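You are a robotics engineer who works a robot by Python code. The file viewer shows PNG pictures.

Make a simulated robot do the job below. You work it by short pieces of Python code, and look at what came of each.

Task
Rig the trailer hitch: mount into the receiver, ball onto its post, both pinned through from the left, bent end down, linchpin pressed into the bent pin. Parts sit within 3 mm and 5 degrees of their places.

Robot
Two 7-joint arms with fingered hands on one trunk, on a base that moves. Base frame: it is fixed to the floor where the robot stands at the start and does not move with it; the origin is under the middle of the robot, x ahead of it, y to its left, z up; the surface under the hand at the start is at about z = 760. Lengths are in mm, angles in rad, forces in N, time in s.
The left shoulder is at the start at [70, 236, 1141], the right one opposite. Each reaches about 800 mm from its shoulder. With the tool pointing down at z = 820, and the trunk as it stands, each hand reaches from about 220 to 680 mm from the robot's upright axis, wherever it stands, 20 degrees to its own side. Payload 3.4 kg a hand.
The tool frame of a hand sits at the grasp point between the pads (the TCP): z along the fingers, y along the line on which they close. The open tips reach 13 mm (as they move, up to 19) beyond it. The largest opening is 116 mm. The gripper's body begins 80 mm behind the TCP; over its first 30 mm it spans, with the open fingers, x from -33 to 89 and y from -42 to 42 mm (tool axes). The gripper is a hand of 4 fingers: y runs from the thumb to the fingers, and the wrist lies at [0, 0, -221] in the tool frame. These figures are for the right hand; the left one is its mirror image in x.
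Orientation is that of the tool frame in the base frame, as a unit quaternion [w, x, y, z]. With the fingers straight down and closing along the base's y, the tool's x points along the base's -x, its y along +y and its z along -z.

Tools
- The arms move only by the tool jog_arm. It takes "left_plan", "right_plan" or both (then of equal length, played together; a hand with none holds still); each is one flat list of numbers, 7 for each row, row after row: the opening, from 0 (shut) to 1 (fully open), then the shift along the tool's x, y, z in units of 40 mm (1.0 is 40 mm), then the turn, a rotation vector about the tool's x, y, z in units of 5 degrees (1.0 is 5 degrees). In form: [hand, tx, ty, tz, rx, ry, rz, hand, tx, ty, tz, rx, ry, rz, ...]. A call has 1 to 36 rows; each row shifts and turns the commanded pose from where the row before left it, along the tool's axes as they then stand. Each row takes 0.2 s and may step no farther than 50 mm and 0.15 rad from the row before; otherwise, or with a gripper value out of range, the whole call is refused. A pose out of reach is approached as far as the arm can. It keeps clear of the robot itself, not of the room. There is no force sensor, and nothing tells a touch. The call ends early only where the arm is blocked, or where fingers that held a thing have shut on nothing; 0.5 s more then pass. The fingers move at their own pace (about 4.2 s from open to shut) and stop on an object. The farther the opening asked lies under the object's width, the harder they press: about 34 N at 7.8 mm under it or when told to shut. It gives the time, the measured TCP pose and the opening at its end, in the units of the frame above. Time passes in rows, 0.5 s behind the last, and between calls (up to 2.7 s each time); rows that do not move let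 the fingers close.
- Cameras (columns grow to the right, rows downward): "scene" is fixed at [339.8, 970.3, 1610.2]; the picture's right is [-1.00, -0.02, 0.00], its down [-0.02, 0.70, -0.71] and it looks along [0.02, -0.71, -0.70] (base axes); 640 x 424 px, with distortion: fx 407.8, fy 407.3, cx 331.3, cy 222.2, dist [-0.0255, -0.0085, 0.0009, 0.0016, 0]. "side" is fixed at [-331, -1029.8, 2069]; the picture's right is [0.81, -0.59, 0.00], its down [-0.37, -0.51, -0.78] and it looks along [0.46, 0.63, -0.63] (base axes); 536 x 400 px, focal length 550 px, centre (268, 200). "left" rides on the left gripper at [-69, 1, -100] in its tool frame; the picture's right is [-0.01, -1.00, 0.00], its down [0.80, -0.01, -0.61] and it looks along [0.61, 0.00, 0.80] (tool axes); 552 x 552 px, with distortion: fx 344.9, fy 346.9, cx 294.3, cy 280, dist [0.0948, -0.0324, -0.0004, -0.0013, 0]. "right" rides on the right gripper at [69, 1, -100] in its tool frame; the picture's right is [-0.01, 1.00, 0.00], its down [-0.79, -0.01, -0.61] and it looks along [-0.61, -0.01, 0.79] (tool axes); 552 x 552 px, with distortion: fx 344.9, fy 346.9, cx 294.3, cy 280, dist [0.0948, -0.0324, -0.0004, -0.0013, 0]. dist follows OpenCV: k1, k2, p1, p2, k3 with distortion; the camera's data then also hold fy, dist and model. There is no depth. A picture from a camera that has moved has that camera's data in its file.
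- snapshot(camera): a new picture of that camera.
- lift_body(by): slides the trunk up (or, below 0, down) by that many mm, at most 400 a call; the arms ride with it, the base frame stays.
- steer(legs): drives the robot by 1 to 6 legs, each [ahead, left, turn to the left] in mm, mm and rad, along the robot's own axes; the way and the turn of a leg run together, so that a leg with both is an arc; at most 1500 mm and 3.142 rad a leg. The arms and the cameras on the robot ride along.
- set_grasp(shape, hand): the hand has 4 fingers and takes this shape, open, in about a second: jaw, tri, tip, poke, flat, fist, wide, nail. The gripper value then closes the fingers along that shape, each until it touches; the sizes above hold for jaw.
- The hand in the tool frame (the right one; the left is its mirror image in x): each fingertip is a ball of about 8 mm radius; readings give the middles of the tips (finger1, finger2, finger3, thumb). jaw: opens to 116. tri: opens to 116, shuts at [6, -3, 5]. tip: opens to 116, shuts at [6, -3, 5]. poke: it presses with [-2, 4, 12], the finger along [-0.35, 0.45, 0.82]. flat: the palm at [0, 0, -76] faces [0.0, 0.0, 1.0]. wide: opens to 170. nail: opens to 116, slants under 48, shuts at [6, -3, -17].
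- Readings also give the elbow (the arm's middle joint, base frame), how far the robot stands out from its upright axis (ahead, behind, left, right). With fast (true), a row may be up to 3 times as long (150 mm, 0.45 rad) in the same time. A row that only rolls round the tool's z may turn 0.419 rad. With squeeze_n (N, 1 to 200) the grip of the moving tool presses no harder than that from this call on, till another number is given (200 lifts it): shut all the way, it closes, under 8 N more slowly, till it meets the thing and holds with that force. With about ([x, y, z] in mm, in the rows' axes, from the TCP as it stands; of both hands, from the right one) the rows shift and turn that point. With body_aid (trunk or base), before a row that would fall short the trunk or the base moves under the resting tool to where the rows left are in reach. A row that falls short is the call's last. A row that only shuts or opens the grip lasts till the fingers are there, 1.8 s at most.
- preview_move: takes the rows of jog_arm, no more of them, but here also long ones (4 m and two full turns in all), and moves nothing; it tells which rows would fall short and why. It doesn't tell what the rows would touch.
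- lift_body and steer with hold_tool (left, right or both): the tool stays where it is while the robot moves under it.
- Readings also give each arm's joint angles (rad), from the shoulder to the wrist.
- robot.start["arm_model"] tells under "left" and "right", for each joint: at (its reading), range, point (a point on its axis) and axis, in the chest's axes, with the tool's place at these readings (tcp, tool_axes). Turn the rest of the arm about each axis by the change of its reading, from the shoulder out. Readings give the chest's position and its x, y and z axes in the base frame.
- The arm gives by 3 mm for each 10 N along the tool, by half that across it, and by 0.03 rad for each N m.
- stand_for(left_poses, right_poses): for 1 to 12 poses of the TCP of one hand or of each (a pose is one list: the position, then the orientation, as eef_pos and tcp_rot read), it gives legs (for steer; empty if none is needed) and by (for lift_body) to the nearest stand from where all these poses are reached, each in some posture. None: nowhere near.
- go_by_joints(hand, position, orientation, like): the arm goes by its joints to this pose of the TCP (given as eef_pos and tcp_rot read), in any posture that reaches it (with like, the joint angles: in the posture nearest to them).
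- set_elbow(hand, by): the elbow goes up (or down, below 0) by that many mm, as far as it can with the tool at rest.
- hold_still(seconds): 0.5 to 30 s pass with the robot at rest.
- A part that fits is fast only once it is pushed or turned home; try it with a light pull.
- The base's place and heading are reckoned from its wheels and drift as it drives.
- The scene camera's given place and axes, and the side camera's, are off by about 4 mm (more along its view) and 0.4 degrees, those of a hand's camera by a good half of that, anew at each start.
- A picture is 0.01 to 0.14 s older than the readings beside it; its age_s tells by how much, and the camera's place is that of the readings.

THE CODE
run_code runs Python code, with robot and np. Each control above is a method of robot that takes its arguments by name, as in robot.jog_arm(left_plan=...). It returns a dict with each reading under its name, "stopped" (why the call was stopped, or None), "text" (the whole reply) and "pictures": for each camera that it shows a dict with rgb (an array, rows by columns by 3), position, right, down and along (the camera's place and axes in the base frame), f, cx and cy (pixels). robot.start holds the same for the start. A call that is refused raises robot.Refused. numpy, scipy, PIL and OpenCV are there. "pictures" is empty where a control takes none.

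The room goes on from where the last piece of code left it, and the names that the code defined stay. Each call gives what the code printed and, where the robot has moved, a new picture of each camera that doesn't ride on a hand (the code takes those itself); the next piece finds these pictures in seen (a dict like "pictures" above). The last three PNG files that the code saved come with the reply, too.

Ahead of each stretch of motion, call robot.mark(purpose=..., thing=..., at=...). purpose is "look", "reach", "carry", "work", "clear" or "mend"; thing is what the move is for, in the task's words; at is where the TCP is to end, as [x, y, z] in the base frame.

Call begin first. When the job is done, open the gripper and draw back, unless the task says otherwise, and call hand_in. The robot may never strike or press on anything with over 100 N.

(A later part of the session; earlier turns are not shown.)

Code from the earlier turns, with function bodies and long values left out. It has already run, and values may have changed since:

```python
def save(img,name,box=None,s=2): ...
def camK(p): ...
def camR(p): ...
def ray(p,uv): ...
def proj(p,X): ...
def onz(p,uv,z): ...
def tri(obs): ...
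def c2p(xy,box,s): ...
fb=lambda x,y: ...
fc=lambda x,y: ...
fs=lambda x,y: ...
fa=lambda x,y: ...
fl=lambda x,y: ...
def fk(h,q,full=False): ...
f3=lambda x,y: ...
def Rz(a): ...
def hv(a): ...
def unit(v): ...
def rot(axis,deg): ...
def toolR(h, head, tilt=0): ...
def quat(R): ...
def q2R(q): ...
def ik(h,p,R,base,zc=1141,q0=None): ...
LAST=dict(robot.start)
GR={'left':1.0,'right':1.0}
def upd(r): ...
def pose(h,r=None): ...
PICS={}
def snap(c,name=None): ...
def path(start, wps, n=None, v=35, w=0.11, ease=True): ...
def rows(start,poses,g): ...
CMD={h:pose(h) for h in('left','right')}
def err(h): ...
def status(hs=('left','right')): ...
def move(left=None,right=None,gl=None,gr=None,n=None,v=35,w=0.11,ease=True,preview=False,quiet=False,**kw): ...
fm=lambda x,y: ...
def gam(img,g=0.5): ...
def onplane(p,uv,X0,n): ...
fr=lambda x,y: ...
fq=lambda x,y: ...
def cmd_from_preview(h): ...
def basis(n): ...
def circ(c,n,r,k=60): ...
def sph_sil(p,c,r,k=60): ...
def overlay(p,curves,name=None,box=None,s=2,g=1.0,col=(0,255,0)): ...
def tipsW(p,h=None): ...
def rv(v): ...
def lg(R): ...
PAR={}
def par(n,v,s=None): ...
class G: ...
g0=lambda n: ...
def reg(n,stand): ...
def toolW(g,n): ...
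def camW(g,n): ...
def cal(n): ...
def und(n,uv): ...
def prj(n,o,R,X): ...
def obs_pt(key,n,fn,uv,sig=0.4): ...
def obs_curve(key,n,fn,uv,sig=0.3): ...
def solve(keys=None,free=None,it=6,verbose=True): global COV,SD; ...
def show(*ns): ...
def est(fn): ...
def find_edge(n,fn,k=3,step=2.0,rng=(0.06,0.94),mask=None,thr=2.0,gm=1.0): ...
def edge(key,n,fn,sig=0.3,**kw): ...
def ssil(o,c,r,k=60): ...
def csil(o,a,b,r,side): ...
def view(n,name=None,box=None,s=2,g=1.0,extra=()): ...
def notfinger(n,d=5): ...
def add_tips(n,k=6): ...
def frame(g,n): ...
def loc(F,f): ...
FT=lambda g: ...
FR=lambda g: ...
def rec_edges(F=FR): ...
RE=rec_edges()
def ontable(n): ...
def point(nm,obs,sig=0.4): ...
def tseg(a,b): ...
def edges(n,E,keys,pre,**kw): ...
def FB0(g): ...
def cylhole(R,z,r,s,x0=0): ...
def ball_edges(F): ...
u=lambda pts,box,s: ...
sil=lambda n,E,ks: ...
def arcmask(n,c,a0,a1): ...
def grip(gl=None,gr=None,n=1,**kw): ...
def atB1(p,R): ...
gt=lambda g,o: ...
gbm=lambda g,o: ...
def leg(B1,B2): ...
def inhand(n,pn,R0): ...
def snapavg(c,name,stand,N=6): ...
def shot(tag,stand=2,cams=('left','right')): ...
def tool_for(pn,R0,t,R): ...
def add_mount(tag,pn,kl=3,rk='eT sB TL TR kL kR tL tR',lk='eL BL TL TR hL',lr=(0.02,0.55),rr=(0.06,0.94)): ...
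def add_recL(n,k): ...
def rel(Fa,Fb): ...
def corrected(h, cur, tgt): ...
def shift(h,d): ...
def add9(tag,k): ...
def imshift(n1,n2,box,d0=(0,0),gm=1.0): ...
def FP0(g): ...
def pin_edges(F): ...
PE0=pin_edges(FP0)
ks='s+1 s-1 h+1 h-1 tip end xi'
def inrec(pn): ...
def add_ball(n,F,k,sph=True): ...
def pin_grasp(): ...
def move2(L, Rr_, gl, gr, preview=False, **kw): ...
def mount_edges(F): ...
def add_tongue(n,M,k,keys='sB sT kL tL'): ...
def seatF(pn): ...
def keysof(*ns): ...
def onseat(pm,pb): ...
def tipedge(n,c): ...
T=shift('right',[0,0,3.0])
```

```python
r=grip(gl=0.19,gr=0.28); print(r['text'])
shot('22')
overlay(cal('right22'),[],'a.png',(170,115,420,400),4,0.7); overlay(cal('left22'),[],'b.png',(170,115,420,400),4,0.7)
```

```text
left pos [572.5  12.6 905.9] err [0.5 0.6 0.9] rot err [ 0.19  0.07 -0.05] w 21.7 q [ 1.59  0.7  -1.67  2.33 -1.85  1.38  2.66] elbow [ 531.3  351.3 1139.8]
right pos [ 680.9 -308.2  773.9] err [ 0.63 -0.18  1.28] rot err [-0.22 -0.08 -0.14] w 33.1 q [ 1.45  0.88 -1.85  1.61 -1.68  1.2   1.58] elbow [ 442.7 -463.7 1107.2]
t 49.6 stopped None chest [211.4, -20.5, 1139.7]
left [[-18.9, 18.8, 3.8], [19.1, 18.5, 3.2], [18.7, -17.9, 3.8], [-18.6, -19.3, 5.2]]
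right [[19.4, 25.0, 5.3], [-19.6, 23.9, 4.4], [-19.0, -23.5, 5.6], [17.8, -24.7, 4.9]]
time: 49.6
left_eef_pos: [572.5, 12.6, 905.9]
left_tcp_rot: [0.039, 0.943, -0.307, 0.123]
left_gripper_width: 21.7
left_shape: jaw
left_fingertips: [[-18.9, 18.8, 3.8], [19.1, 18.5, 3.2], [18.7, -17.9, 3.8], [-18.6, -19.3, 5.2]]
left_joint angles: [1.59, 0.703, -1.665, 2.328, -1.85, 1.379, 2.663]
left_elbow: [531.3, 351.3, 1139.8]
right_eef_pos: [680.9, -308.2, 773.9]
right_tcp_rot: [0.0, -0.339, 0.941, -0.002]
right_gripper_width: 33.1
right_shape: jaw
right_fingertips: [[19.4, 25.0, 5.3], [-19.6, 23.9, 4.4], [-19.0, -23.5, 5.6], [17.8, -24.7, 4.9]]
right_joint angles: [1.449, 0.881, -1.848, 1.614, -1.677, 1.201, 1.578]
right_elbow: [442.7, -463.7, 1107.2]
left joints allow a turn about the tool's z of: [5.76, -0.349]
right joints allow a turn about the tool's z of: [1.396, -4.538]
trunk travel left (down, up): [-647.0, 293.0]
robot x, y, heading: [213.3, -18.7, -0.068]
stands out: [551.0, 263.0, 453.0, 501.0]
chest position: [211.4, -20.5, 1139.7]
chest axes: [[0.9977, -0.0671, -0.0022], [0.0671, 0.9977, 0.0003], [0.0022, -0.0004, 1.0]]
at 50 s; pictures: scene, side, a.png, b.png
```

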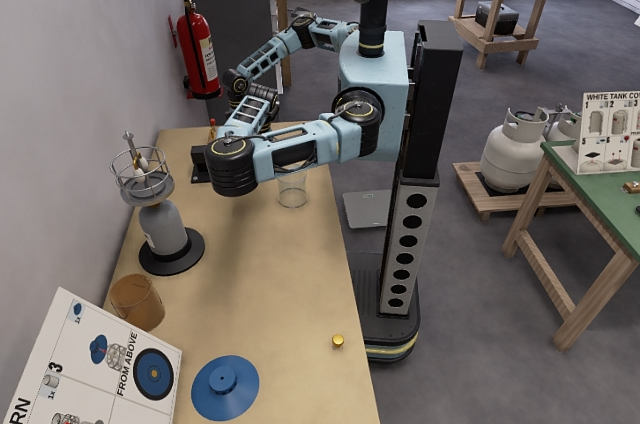

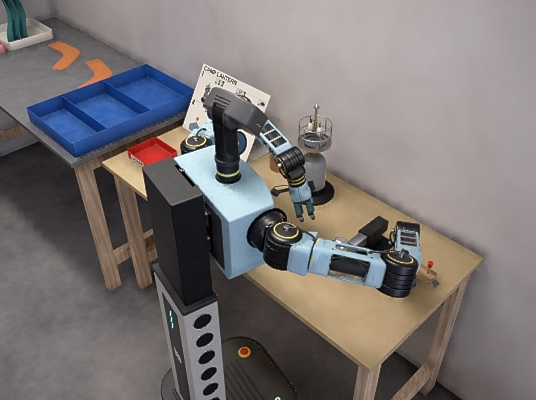

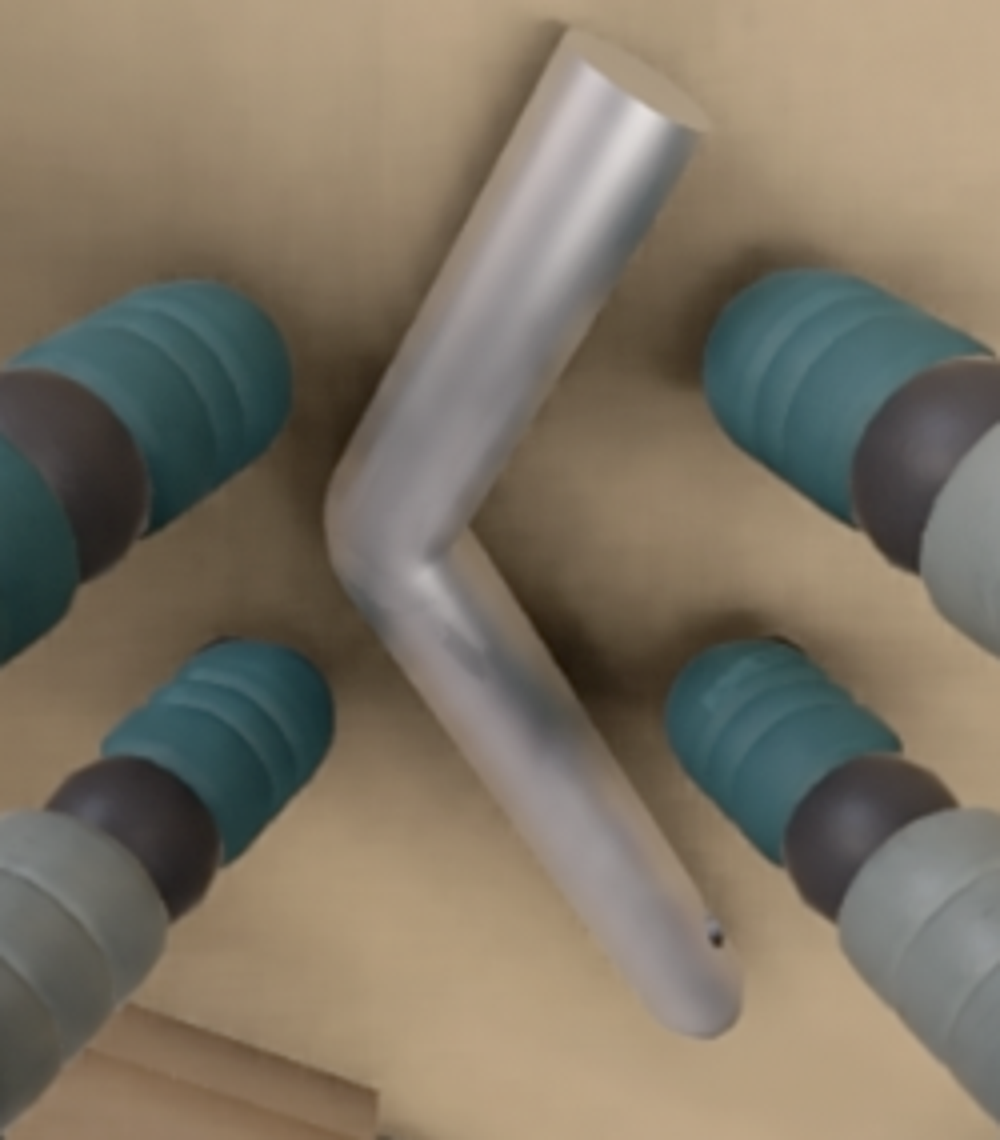

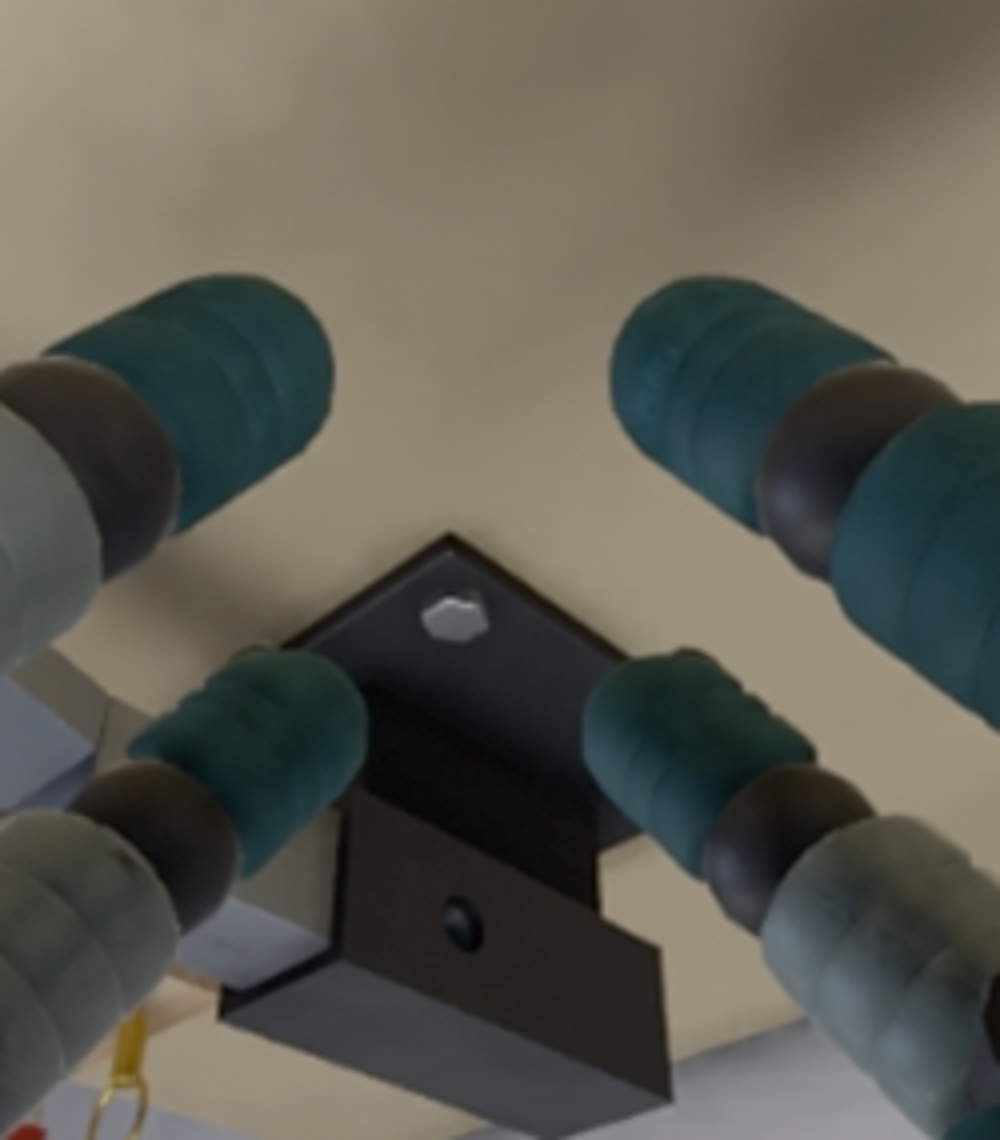

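```python
par('p1',PAR['p0'],[3,3,3])
def FP1(g): v=g('p1'); return np.array([v[0],v[1],g('table')[2]+g('pd')[0]]),Rz(v[2])
PE1=pin_edges(FP1)
bx=(170,115)
obs_curve('pa','right22',PE1['h-1'],u([(330,490),(450,255),(565,35)],bx,4)); obs_curve('pb','right22',PE1['h+1'],u([(473,520),(706,132)],bx,4))
obs_curve('pc','right22',PE1['s+1'],u([(345,580),(520,825),(650,1005)],bx,4)); obs_curve('pd','right22',PE1['s-1'],u([(475,535),(570,685),(715,915)],bx,4))
print({k:proj(cal('right22'),PE1[k](g0,cal('right22')['position'])).round().tolist() for k in ['h-1','h+1','s+1','s-1']}, u([(330,490),(473,520),(345,580),(475,535)],bx,4))
```

```text
{'h-1': [[285.0, 258.0], [348.0, 149.0]], 'h+1': [[254.0, 241.0], [311.0, 126.0]], 's+1': [[284.0, 240.0], [360.0, 357.0]], 's-1': [[256.0, 260.0], [339.0, 373.0]]} [array([252., 237.]), array([287.75, 244.5 ]), array([255.75, 259.5 ]), array([288.25, 248.25])]
at 50 s; pictures: none, as the robot has not moved
```

```python
obs_curve('pa','right22',PE1['h+1'],u([(330,490),(450,255),(565,35)],bx,4),0.5); obs_curve('pb','right22',PE1['h-1'],u([(473,520),(706,132)],bx,4),0.5)
obs_curve('pc','right22',PE1['s-1'],u([(345,580),(520,825),(650,1005)],bx,4),0.5); obs_curve('pd','right22',PE1['s+1'],u([(475,535),(570,685),(715,915)],bx,4),0.5)
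solve(keysof('right22'),['p1']); show('p1')
def pin_grasp(F=FP1,pn='p1'):
    t,R=F(g0); be=np.radians(PAR['pd'][3]); s=19/np.cos(be/2)
    c=t+R@((np.array([s,0,0])+s*np.array([-np.cos(be),np.sin(be),0]))/2); return c,toolR('right',PAR[pn][2]-PAR['pd'][3]/2)
t,R=toolW(g0,'right22'); gp,Rg=pin_grasp(); print(t,R.T@(gp-t),lg(Rg@R.T))
T=corrected('right',(t,R),(np.r_[gp[:2],767.5],Rg))
move(right=[T],n=2); print(CMD['right'][0],LAST['right_fingertips'])
shot('23',2,('right',)); print(toolW(g0,'right23')[0])
overlay(cal('right23'),sil('right23',PE1,ks),'a.png',(170,115,420,400),4,0.7)
```

```text
median rms 0.5349999999999999 worst [(('right22', 'pc'), 0.63)]
p1 [ 686.4  -317.53   67.02] +- [0.19 0.14 0.18]
[ 681.39 -308.66  773.51] [ 1.75 -0.02  8.29] [ 0.16  0.15 -0.35]
right pos [ 681.1 -308.4  773.6] err [2.14 0.77 6.98] rot err [-0.16 -0.15  0.11] w 33.5 q [ 1.44  0.88 -1.84  1.6  -1.67  1.2   1.57] elbow [ 443.1 -463.4 1105.4]
t 50.7 stopped None chest [211.5, -19.1, 1140.2]
[ 678.96 -309.17  766.62] [[19.4, 25.0, 5.3], [-18.4, 24.8, 3.9], [-18.9, -23.5, 3.7], [18.9, -25.5, 4.3]]
[ 681.62 -308.98  773.08]
at 51 s; pictures: scene, side, a.png
```

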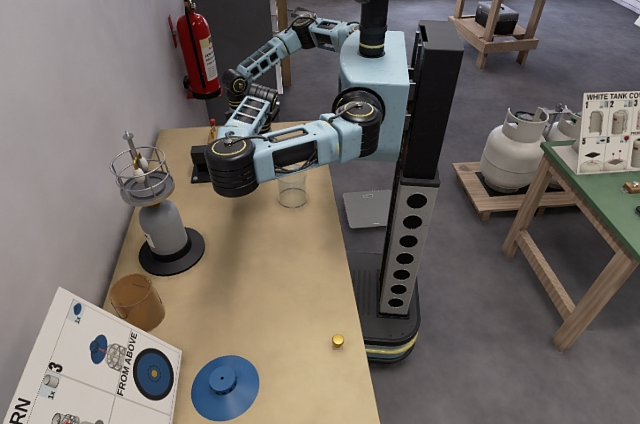

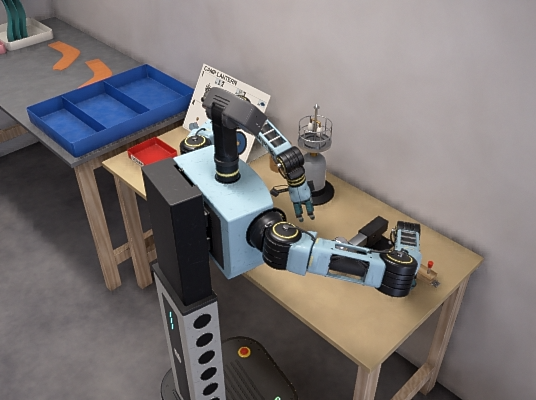

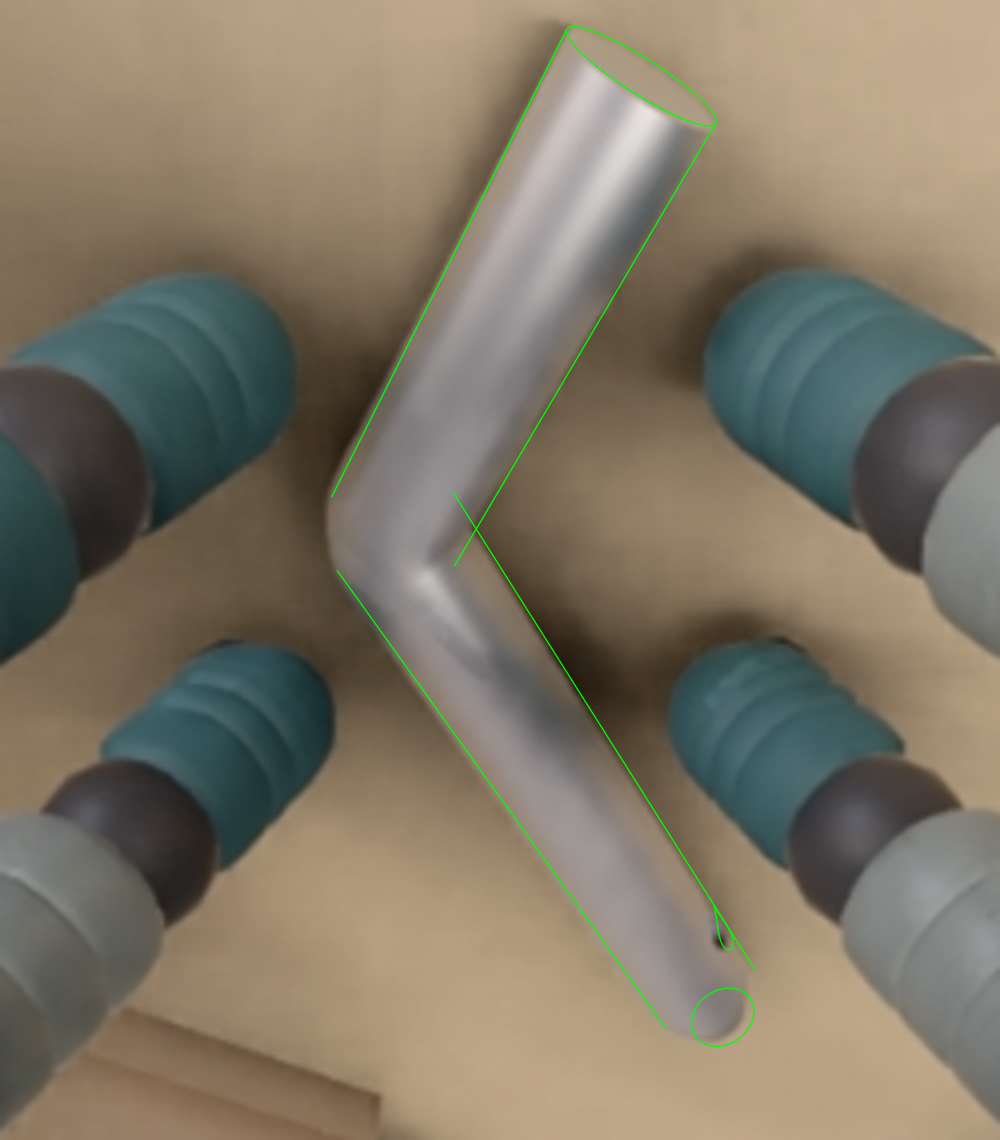

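```python
T=(np.r_[CMD['right'][0][:2],774.6],CMD['right'][1])
r=upd(robot.jog_arm(right_plan=rows(CMD['right'],[T,T,T,T],[0.28,0.28,0.28,0.175]))); CMD['right']=T; GR['right']=0.175; status(['right']); print(LAST['right_fingertips'])
shot('24',2,('right',)); t,R=toolW(g0,'right24'); print(t,R.T@(pin_grasp()[0]-t))
overlay(cal('right24'),sil('right24',PE1,ks),'a.png',(170,115,420,400),4,0.7)
```

```text
right pos [ 678.6 -309.9  774.7] err [-0.36 -0.73  0.1 ] rot err [ 0.06 -0.07  0.11] w 19.2 q [ 1.45  0.89 -1.84  1.62 -1.67  1.21  1.57] elbow [ 444.7 -467.3 1109.4]
t 52.3 stopped None chest [212.8, -21.5, 1138.9]
[[18.6, 16.8, 6.0], [-18.5, 16.7, 5.2], [-19.0, -17.4, 4.4], [19.3, -17.7, 4.4]]
[ 679.51 -310.01  773.88] [-0.55 -0.25  8.66]
at 52 s; pictures: scene, side, a.png
```

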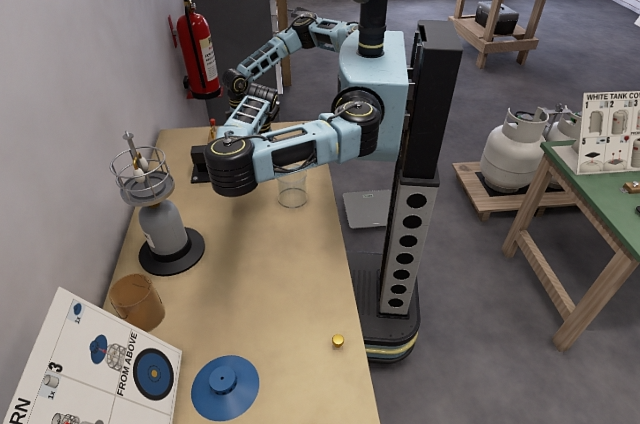

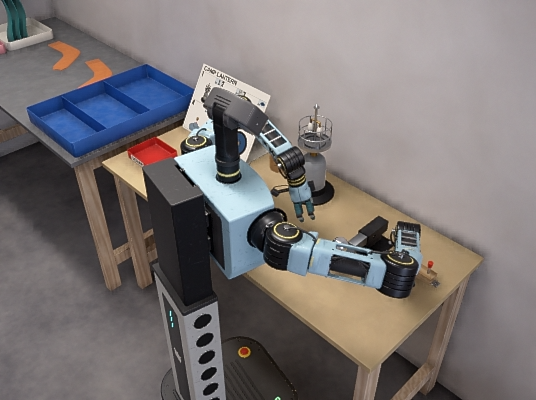

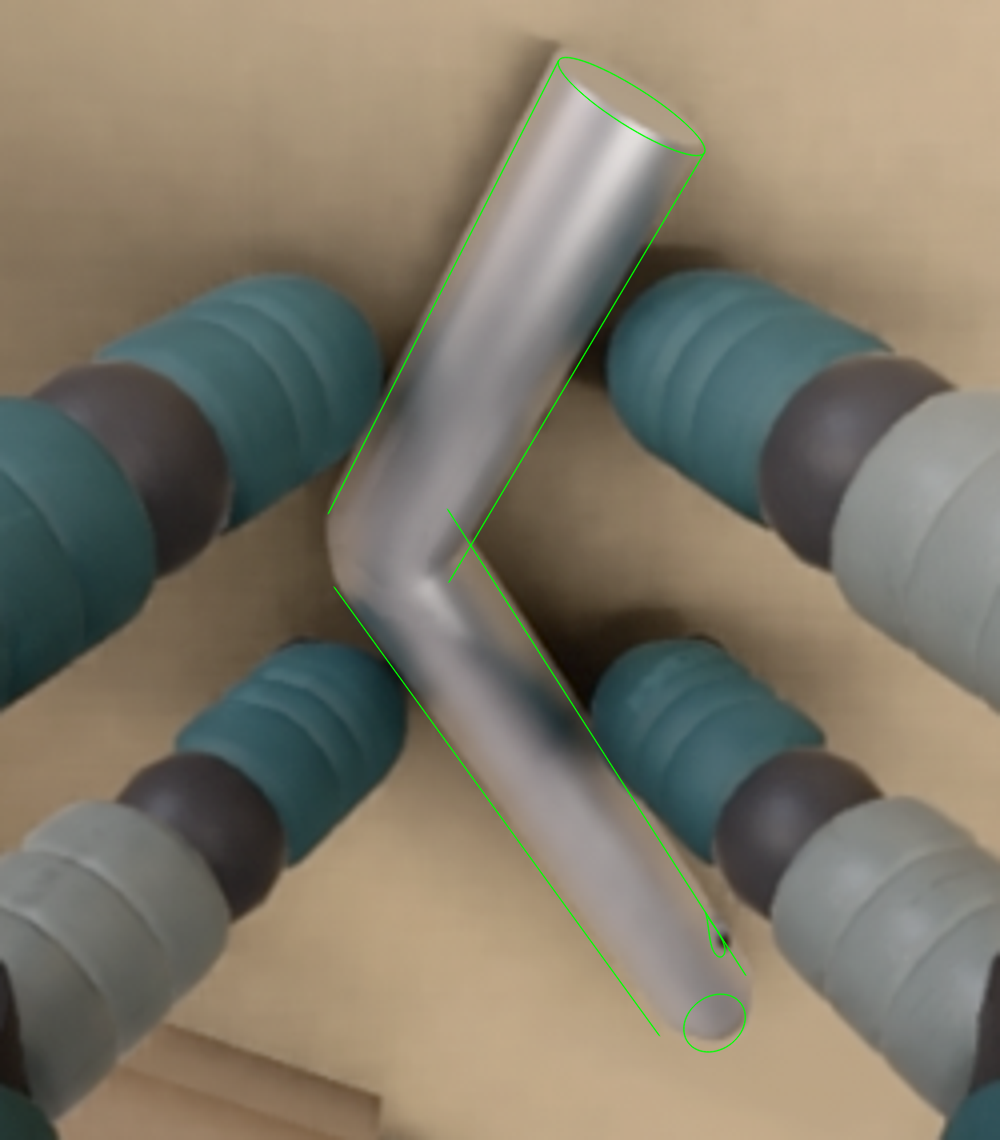

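```python
grip(gr=0,squeeze_n=12)
shot('25',2,('right',)); t,R=toolW(g0,'right25'); print(t,R.T@(pin_grasp()[0]-t))
overlay(cal('right25'),sil('right25',PE1,ks),'a.png',(170,115,420,400),4,0.7)
```

```text
right pos [ 678.7 -309.9  774.7] err [-0.26 -0.73  0.1 ] rot err [ 0.06 -0.07  0.11] w 11.7 q [ 1.45  0.89 -1.84  1.62 -1.67  1.21  1.57] elbow [ 444.7 -467.3 1109.4]
t 53.3 stopped None chest [212.8, -21.5, 1138.9]
right [[18.6, 12.5, 3.8], [-19.4, 13.0, 4.8], [-18.8, -11.7, 3.8], [18.7, -13.6, 3.8]]
[ 679.61 -310.    773.83] [-0.47 -0.19  8.61]
at 53 s; pictures: scene, side, a.png
```

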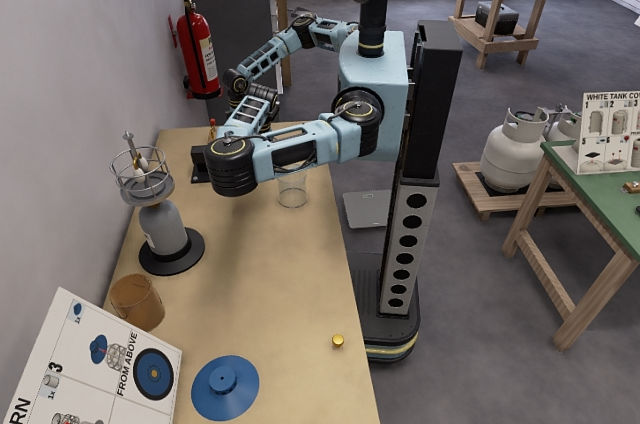

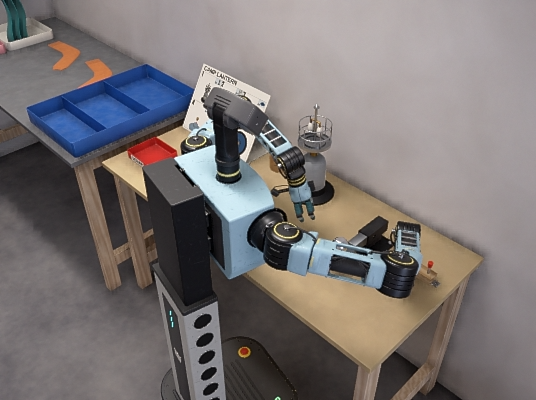

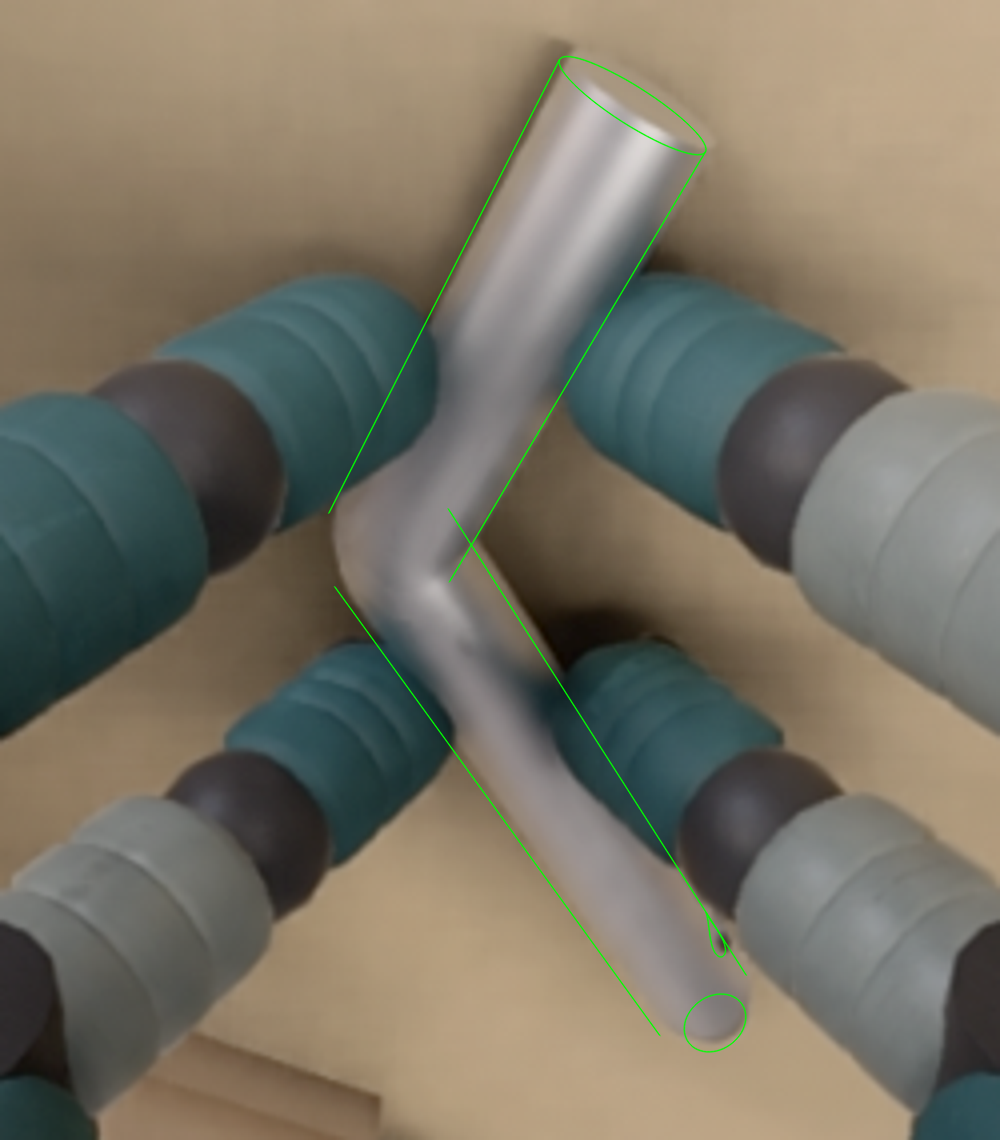

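```python
robot.mark(purpose='carry',thing='bent pin',at=[738,-70,842])
move(right=[shift('right',[0,0,30])],v=9)
print(LAST['right_fingertips'])
shot('26',2,('right',))
t,R=toolW(g0,'right25'); tp,Rp=FP1(g0); PR0=np.diag([-1.,1,-1])@Rz(27.7)
par('ph',np.r_[R.T@(tp-t),lg(PR0.T@R.T@Rp)],[1.5,1.5,1.5,3,3,2]); print(PAR['ph'])
overlay(cal('right26'),sil('right26',pin_edges(inhand('right26','ph',PR0)),ks),'a.png',(170,115,420,400),4,0.7)
```

```text
right pos [ 679.9 -310.4  803.6] err [ 0.94 -1.23 -1.  ] rot err [ 0.06 -0.07  0.11] w 12.2 q [ 1.5   0.92 -1.81  1.67 -1.65  1.27  1.58] elbow [ 436.2 -475.2 1118.4]
t 54.8 stopped None chest [212.9, -21.6, 1138.9]
[[18.6, 12.5, 3.8], [-19.0, 12.2, 4.5], [-18.8, -11.7, 3.8], [19.2, -12.1, 3.4]]
[ -0.44 -10.16   8.57  -0.19   0.15  -0.22]
at 55 s; pictures: scene, side, a.png
```

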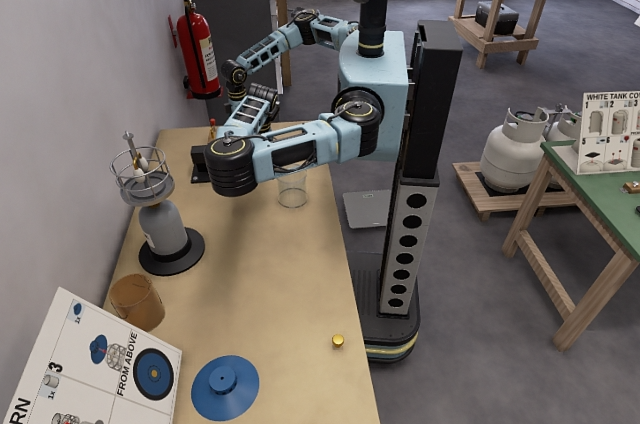

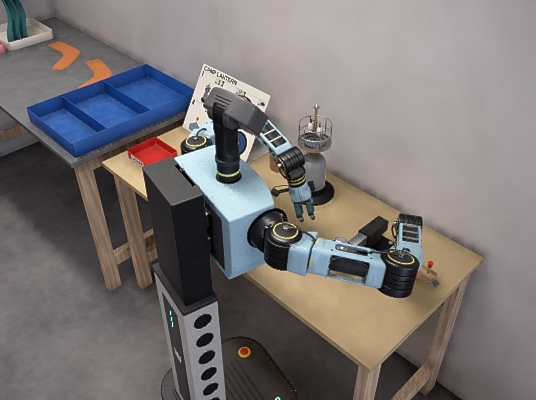

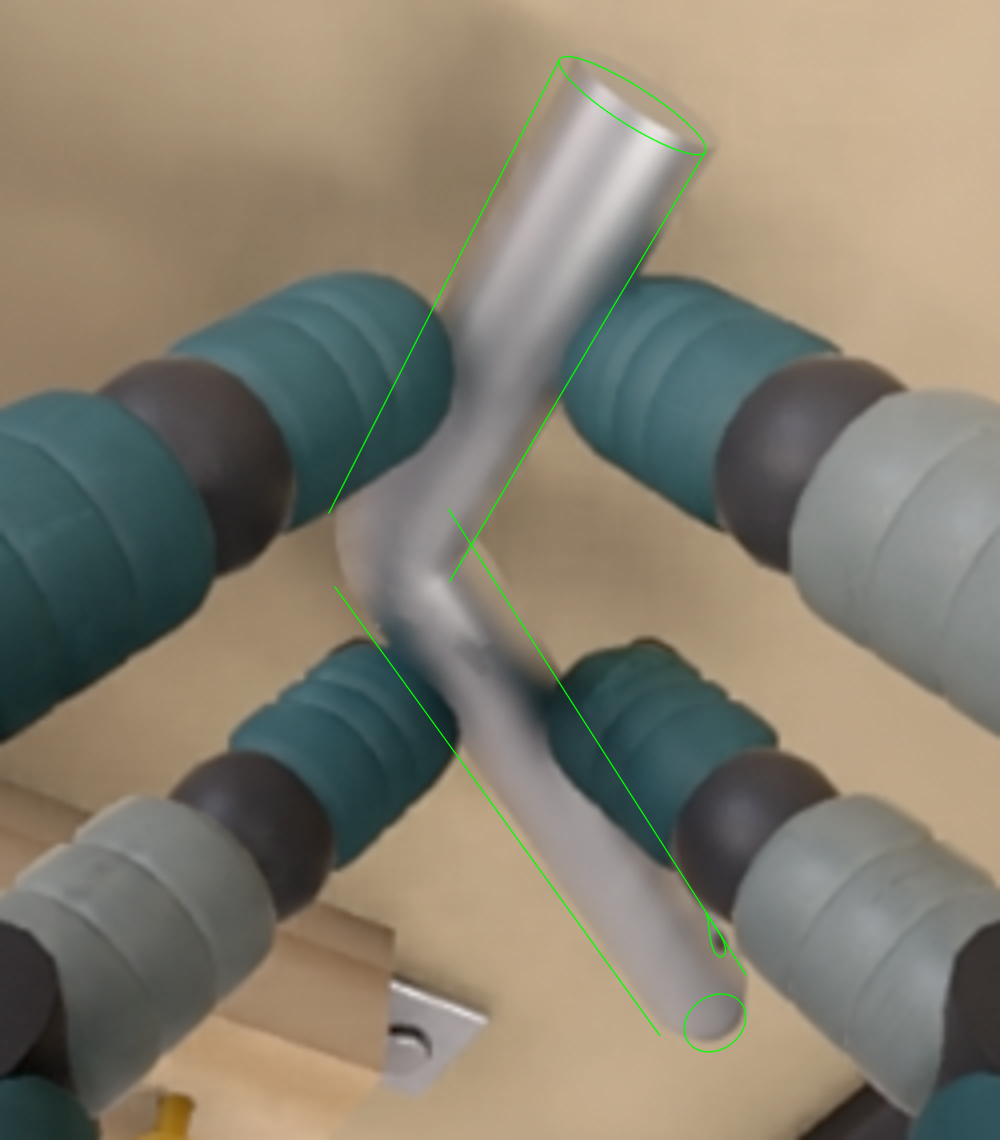

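```python
def holeF(g):
    t,R=FR(g); return t+R@[g('recd')[3],g('recd')[0],0],R@Rz(-90)
PAR['ph'][1]+=0.5
th,Rh=holeF(g0); Lp=PAR['pd'][1]
T=tool_for('ph',PR0,th-(Lp+7)*Rh[:,0],Rh); print(T[0],th)
W=[(np.array([686,-285,862.]),toolR('right',72)),(np.array([712,-160,892.]),toolR('right',160)),(np.array([724,-36,880.]),toolR('right',230)),T]
move(right=W,v=30,w=0.135,preview=True)
ps=path(CMD['right'],W,None,30,0.135)
for p_,R_t in ps[::2]:
    v=PAR['ph']; k=p_+R_t@v[:3]; tip=k+R_t@PR0@[Lp,0,0]; print(p_.round(),'tip in rec',(FR(g0)[1].T@(tip-FR(g0)[0])).round(),'to ball',np.linalg.norm(tip-[578,-148,884]).round())
```

```text
[725.44 -24.63 843.01] [ 728.53 -105.81  834.4 ]
29 rows: every row is in reach
right fingertips at the last pose, as now bent (base frame): [[744.0, -11.0, 839.0], [731.0, -47.0, 839.0], [708.0, -39.0, 839.0], [721.0, -3.0, 840.0]]
[ 680. -307.  811.] tip in rec [  -0. -111.  -32.] to ball 183.0
[ 682. -298.  841.] tip in rec [-12. -93.  -2.] to ball 153.0
[ 686. -285.  862.] tip in rec [-26. -76.  19.] to ball 126.0
[ 690. -269.  871.] tip in rec [-40. -62.  28.] to ball 104.0
[ 695. -249.  879.] tip in rec [-51. -49.  36.] to ball 86.0
[ 700. -226.  885.] tip in rec [-59. -38.  42.] to ball 73.0
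[ 705. -202.  889.] tip in rec [-64. -30.  46.] to ball 64.0
[ 709. -178.  891.] tip in rec [-65. -24.  49.] to ball 61.0
[ 713. -153.  892.] tip in rec [-62. -19.  49.] to ball 62.0
[ 716. -123.  891.] tip in rec [-52. -10.  48.] to ball 69.0
[719. -90. 889.] tip in rec [-38.   3.  46.] to ball 83.0
[722. -61. 886.] tip in rec [-19.  16.  43.] to ball 102.0
[724. -39. 881.] tip in rec [ 1. 24. 38.] to ball 124.0
[725. -28. 864.] tip in rec [22. 27. 21.] to ball 148.0
[725. -25. 843.] tip in rec [35. 28.  0.] to ball 165.0
at 55 s; pictures: scene, side
```

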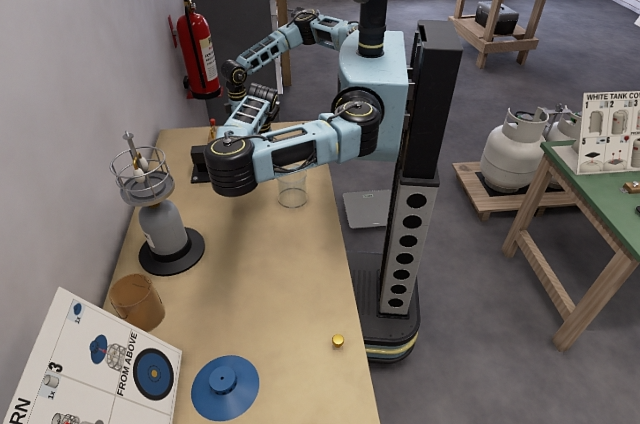

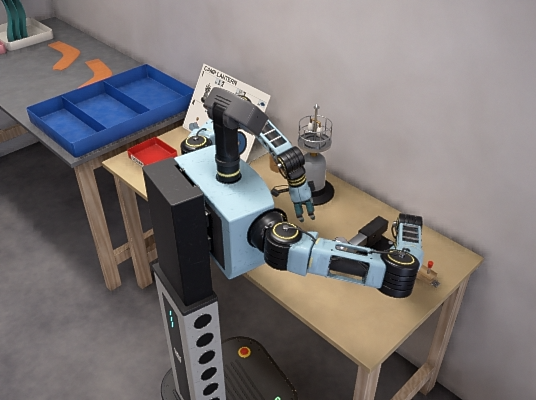

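```python
W[2]=(np.array([724,-25,880.]),toolR('right',232))
move(right=W,v=30,w=0.135); print(LAST['right_fingertips'])
shot('27')
E=pin_edges(inhand('right27','ph',PR0))
overlay(cal('right27'),sil('right27',E,ks)+sil('right27',RE,'hL oL TL BL'),'a.png',(170,115,450,480),3.3,0.6)
overlay(cal('left27'),sil('left27',E,ks)+sil('left27',RE,'hL oL TL BL'),'b.png',(200,240,460,450),5,0.6)
```

```text
right pos [ 683.7 -292.7  852.1] err [ -41.74 -268.07    9.09] rot err [ -0.    -0.22 172.46] w 0.1 q [ 1.59  0.9  -1.8   1.7  -1.58  1.36  1.19] elbow [ 440.9 -469.8 1137.3]
t 56.1 stopped stopped in row 5 (right hand): the held thing left the tool; the commanded pose is now the measured one chest [212.7, -21.6, 1140.8]
time: 56.1
left_eef_pos: [572.0, 12.6, 903.6]
left_tcp_rot: [0.039, 0.943, -0.307, 0.123]
left_gripper_width: 21.7
left_shape: jaw
left_fingertips: [[-18.9, 18.8, 3.8], [19.1, 18.5, 3.2], [18.7, -17.9, 3.8], [-18.6, -19.3, 5.2]]
left_joint angles: [1.59, 0.703, -1.667, 2.33, -1.852, 1.379, 2.665]
left_elbow: [533.2, 350.4, 1140.4]
right_eef_pos: [683.7, -292.7, 852.1]
right_tcp_rot: [0.0, -0.525, 0.851, 0.003]
right_gripper_width: 0.1
right_shape: jaw
right_fingertips: [[19.1, 5.9, 5.5], [-18.8, 7.0, 5.3], [-18.9, -5.6, 5.2], [18.1, -6.9, 3.9]]
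right_joint angles: [1.593, 0.901, -1.796, 1.698, -1.581, 1.363, 1.194]
right_elbow: [440.9, -469.8, 1137.3]
right joints allow a turn about the tool's z of: [1.745, -4.189]
trunk travel left (down, up): [-647.0, 293.0]
robot x, y, heading: [213.3, -18.7, -0.068]
stands out: [546.0, 263.0, 453.0, 504.0]
chest position: [212.7, -21.6, 1140.8]
chest axes: [[0.9977, -0.0671, -0.0028], [0.0671, 0.9977, 0.0003], [0.0027, -0.0005, 1.0]]
stopped in row 5 (right hand): the held thing left the tool; the commanded pose is now the measured one
[[19.1, 5.9, 5.5], [-18.8, 7.0, 5.3], [-18.9, -5.6, 5.2], [18.1, -6.9, 3.9]]
at 56 s; pictures: scene, side, a.png, b.png
```

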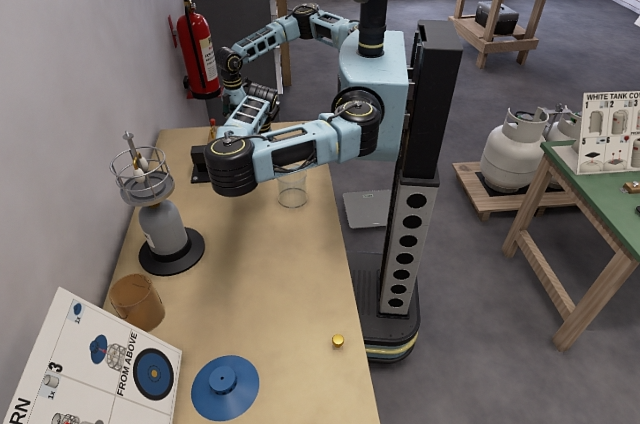

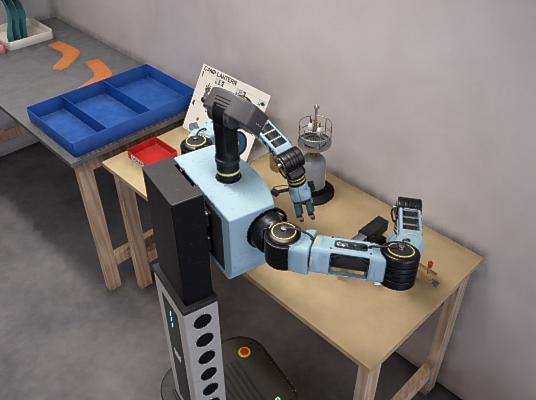

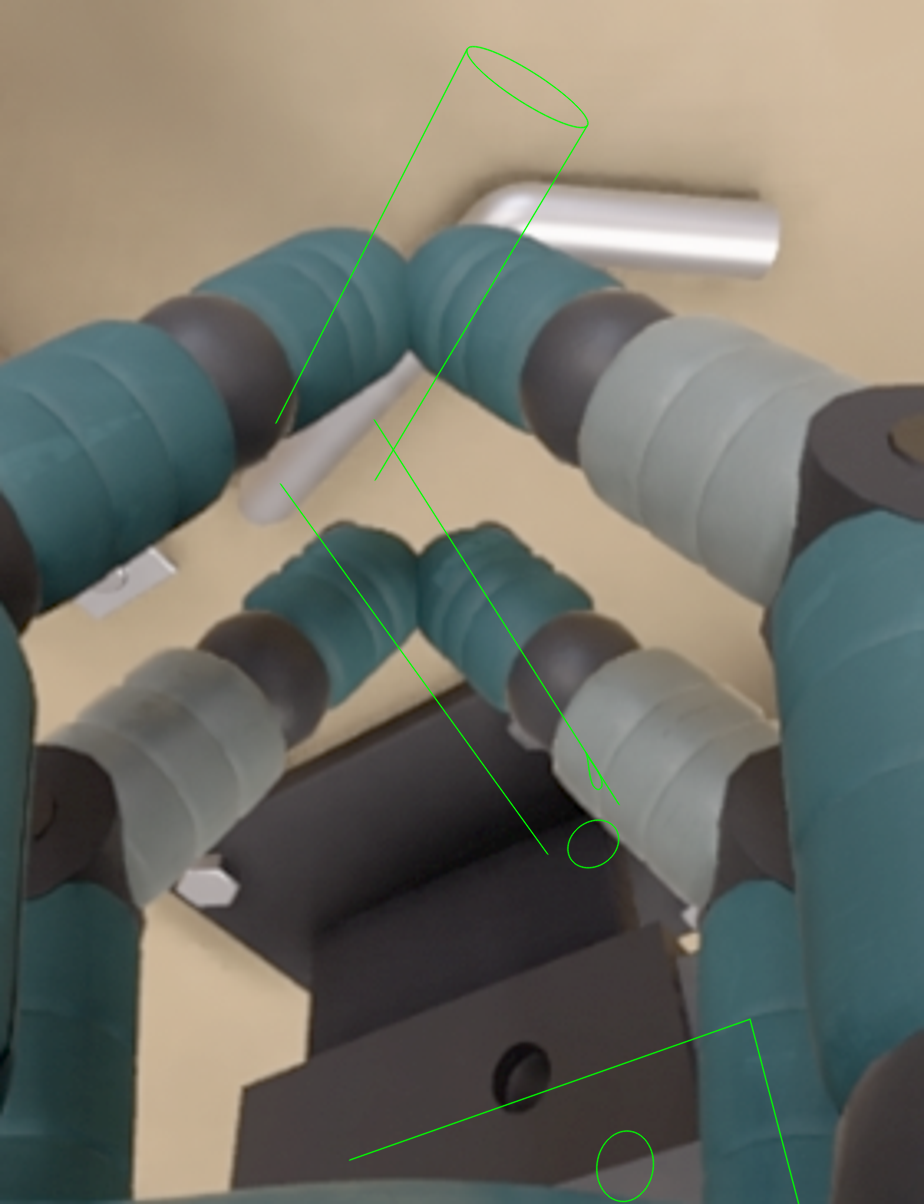

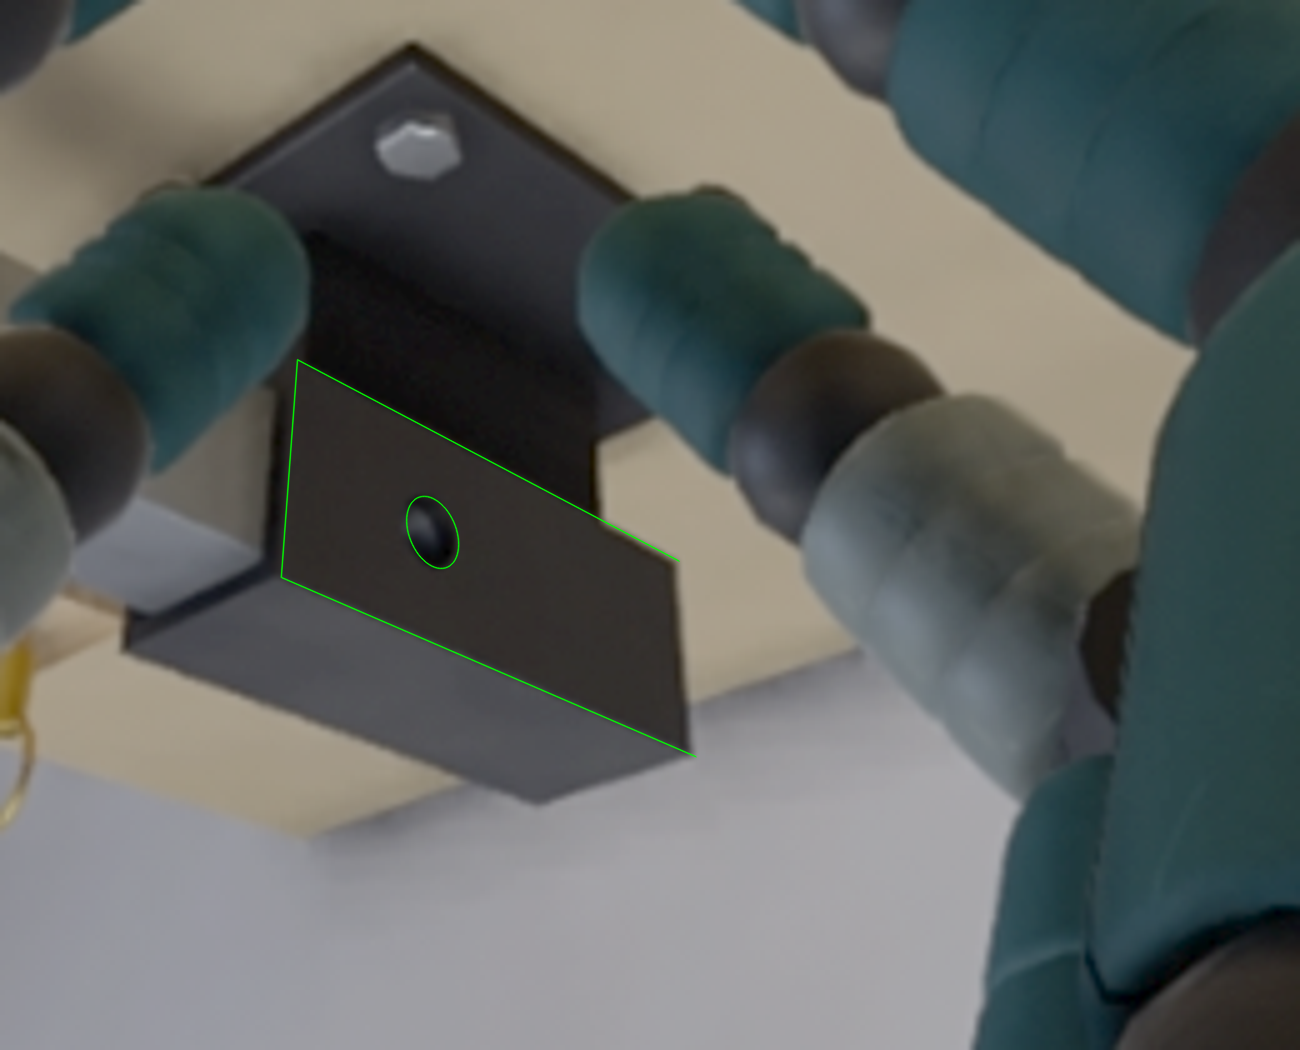

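```python
CMD['right']=cmd_from_preview('right')[:2]
robot.mark(purpose='mend',thing='bent pin',at=[695,-280,765])
r=upd(robot.set_grasp(shape='nail',hand='right')); GR['right']=1; print(LAST['right_fingertips'],LAST['right_gripper_width'],LAST['time'])
shot('28',2,('right',)); save(PICS['right28']['rgb'],'a.png')
grip(gr=0.2,n=2,squeeze_n=200)
shot('29',2,('right','left','side')); save(PICS['right29']['rgb'],'b.png'); print(LAST['text'])
```

```text
[[19.0, 63.4, 6.3], [-18.7, 62.7, 6.0], [-19.7, -62.2, 6.3], [18.9, -63.0, 6.4]] 115.5 57.0
right pos [ 683.7 -292.8  852.2] err [-0.58 -0.12 -1.08] rot err [ 0.14  0.04 -0.11] w 23.3 q [ 1.59  0.9  -1.79  1.7  -1.58  1.36  1.19] elbow [ 440.9 -469.8 1137.3]
t 59.2 stopped None chest [212.7, -21.7, 1140.8]
right [[19.0, 20.0, -17.5], [-19.7, 19.5, -17.9], [-18.6, -20.1, -18.4], [19.1, -19.1, -17.8]]
taken
at 59 s; pictures: scene, side, a.png, b.png
```

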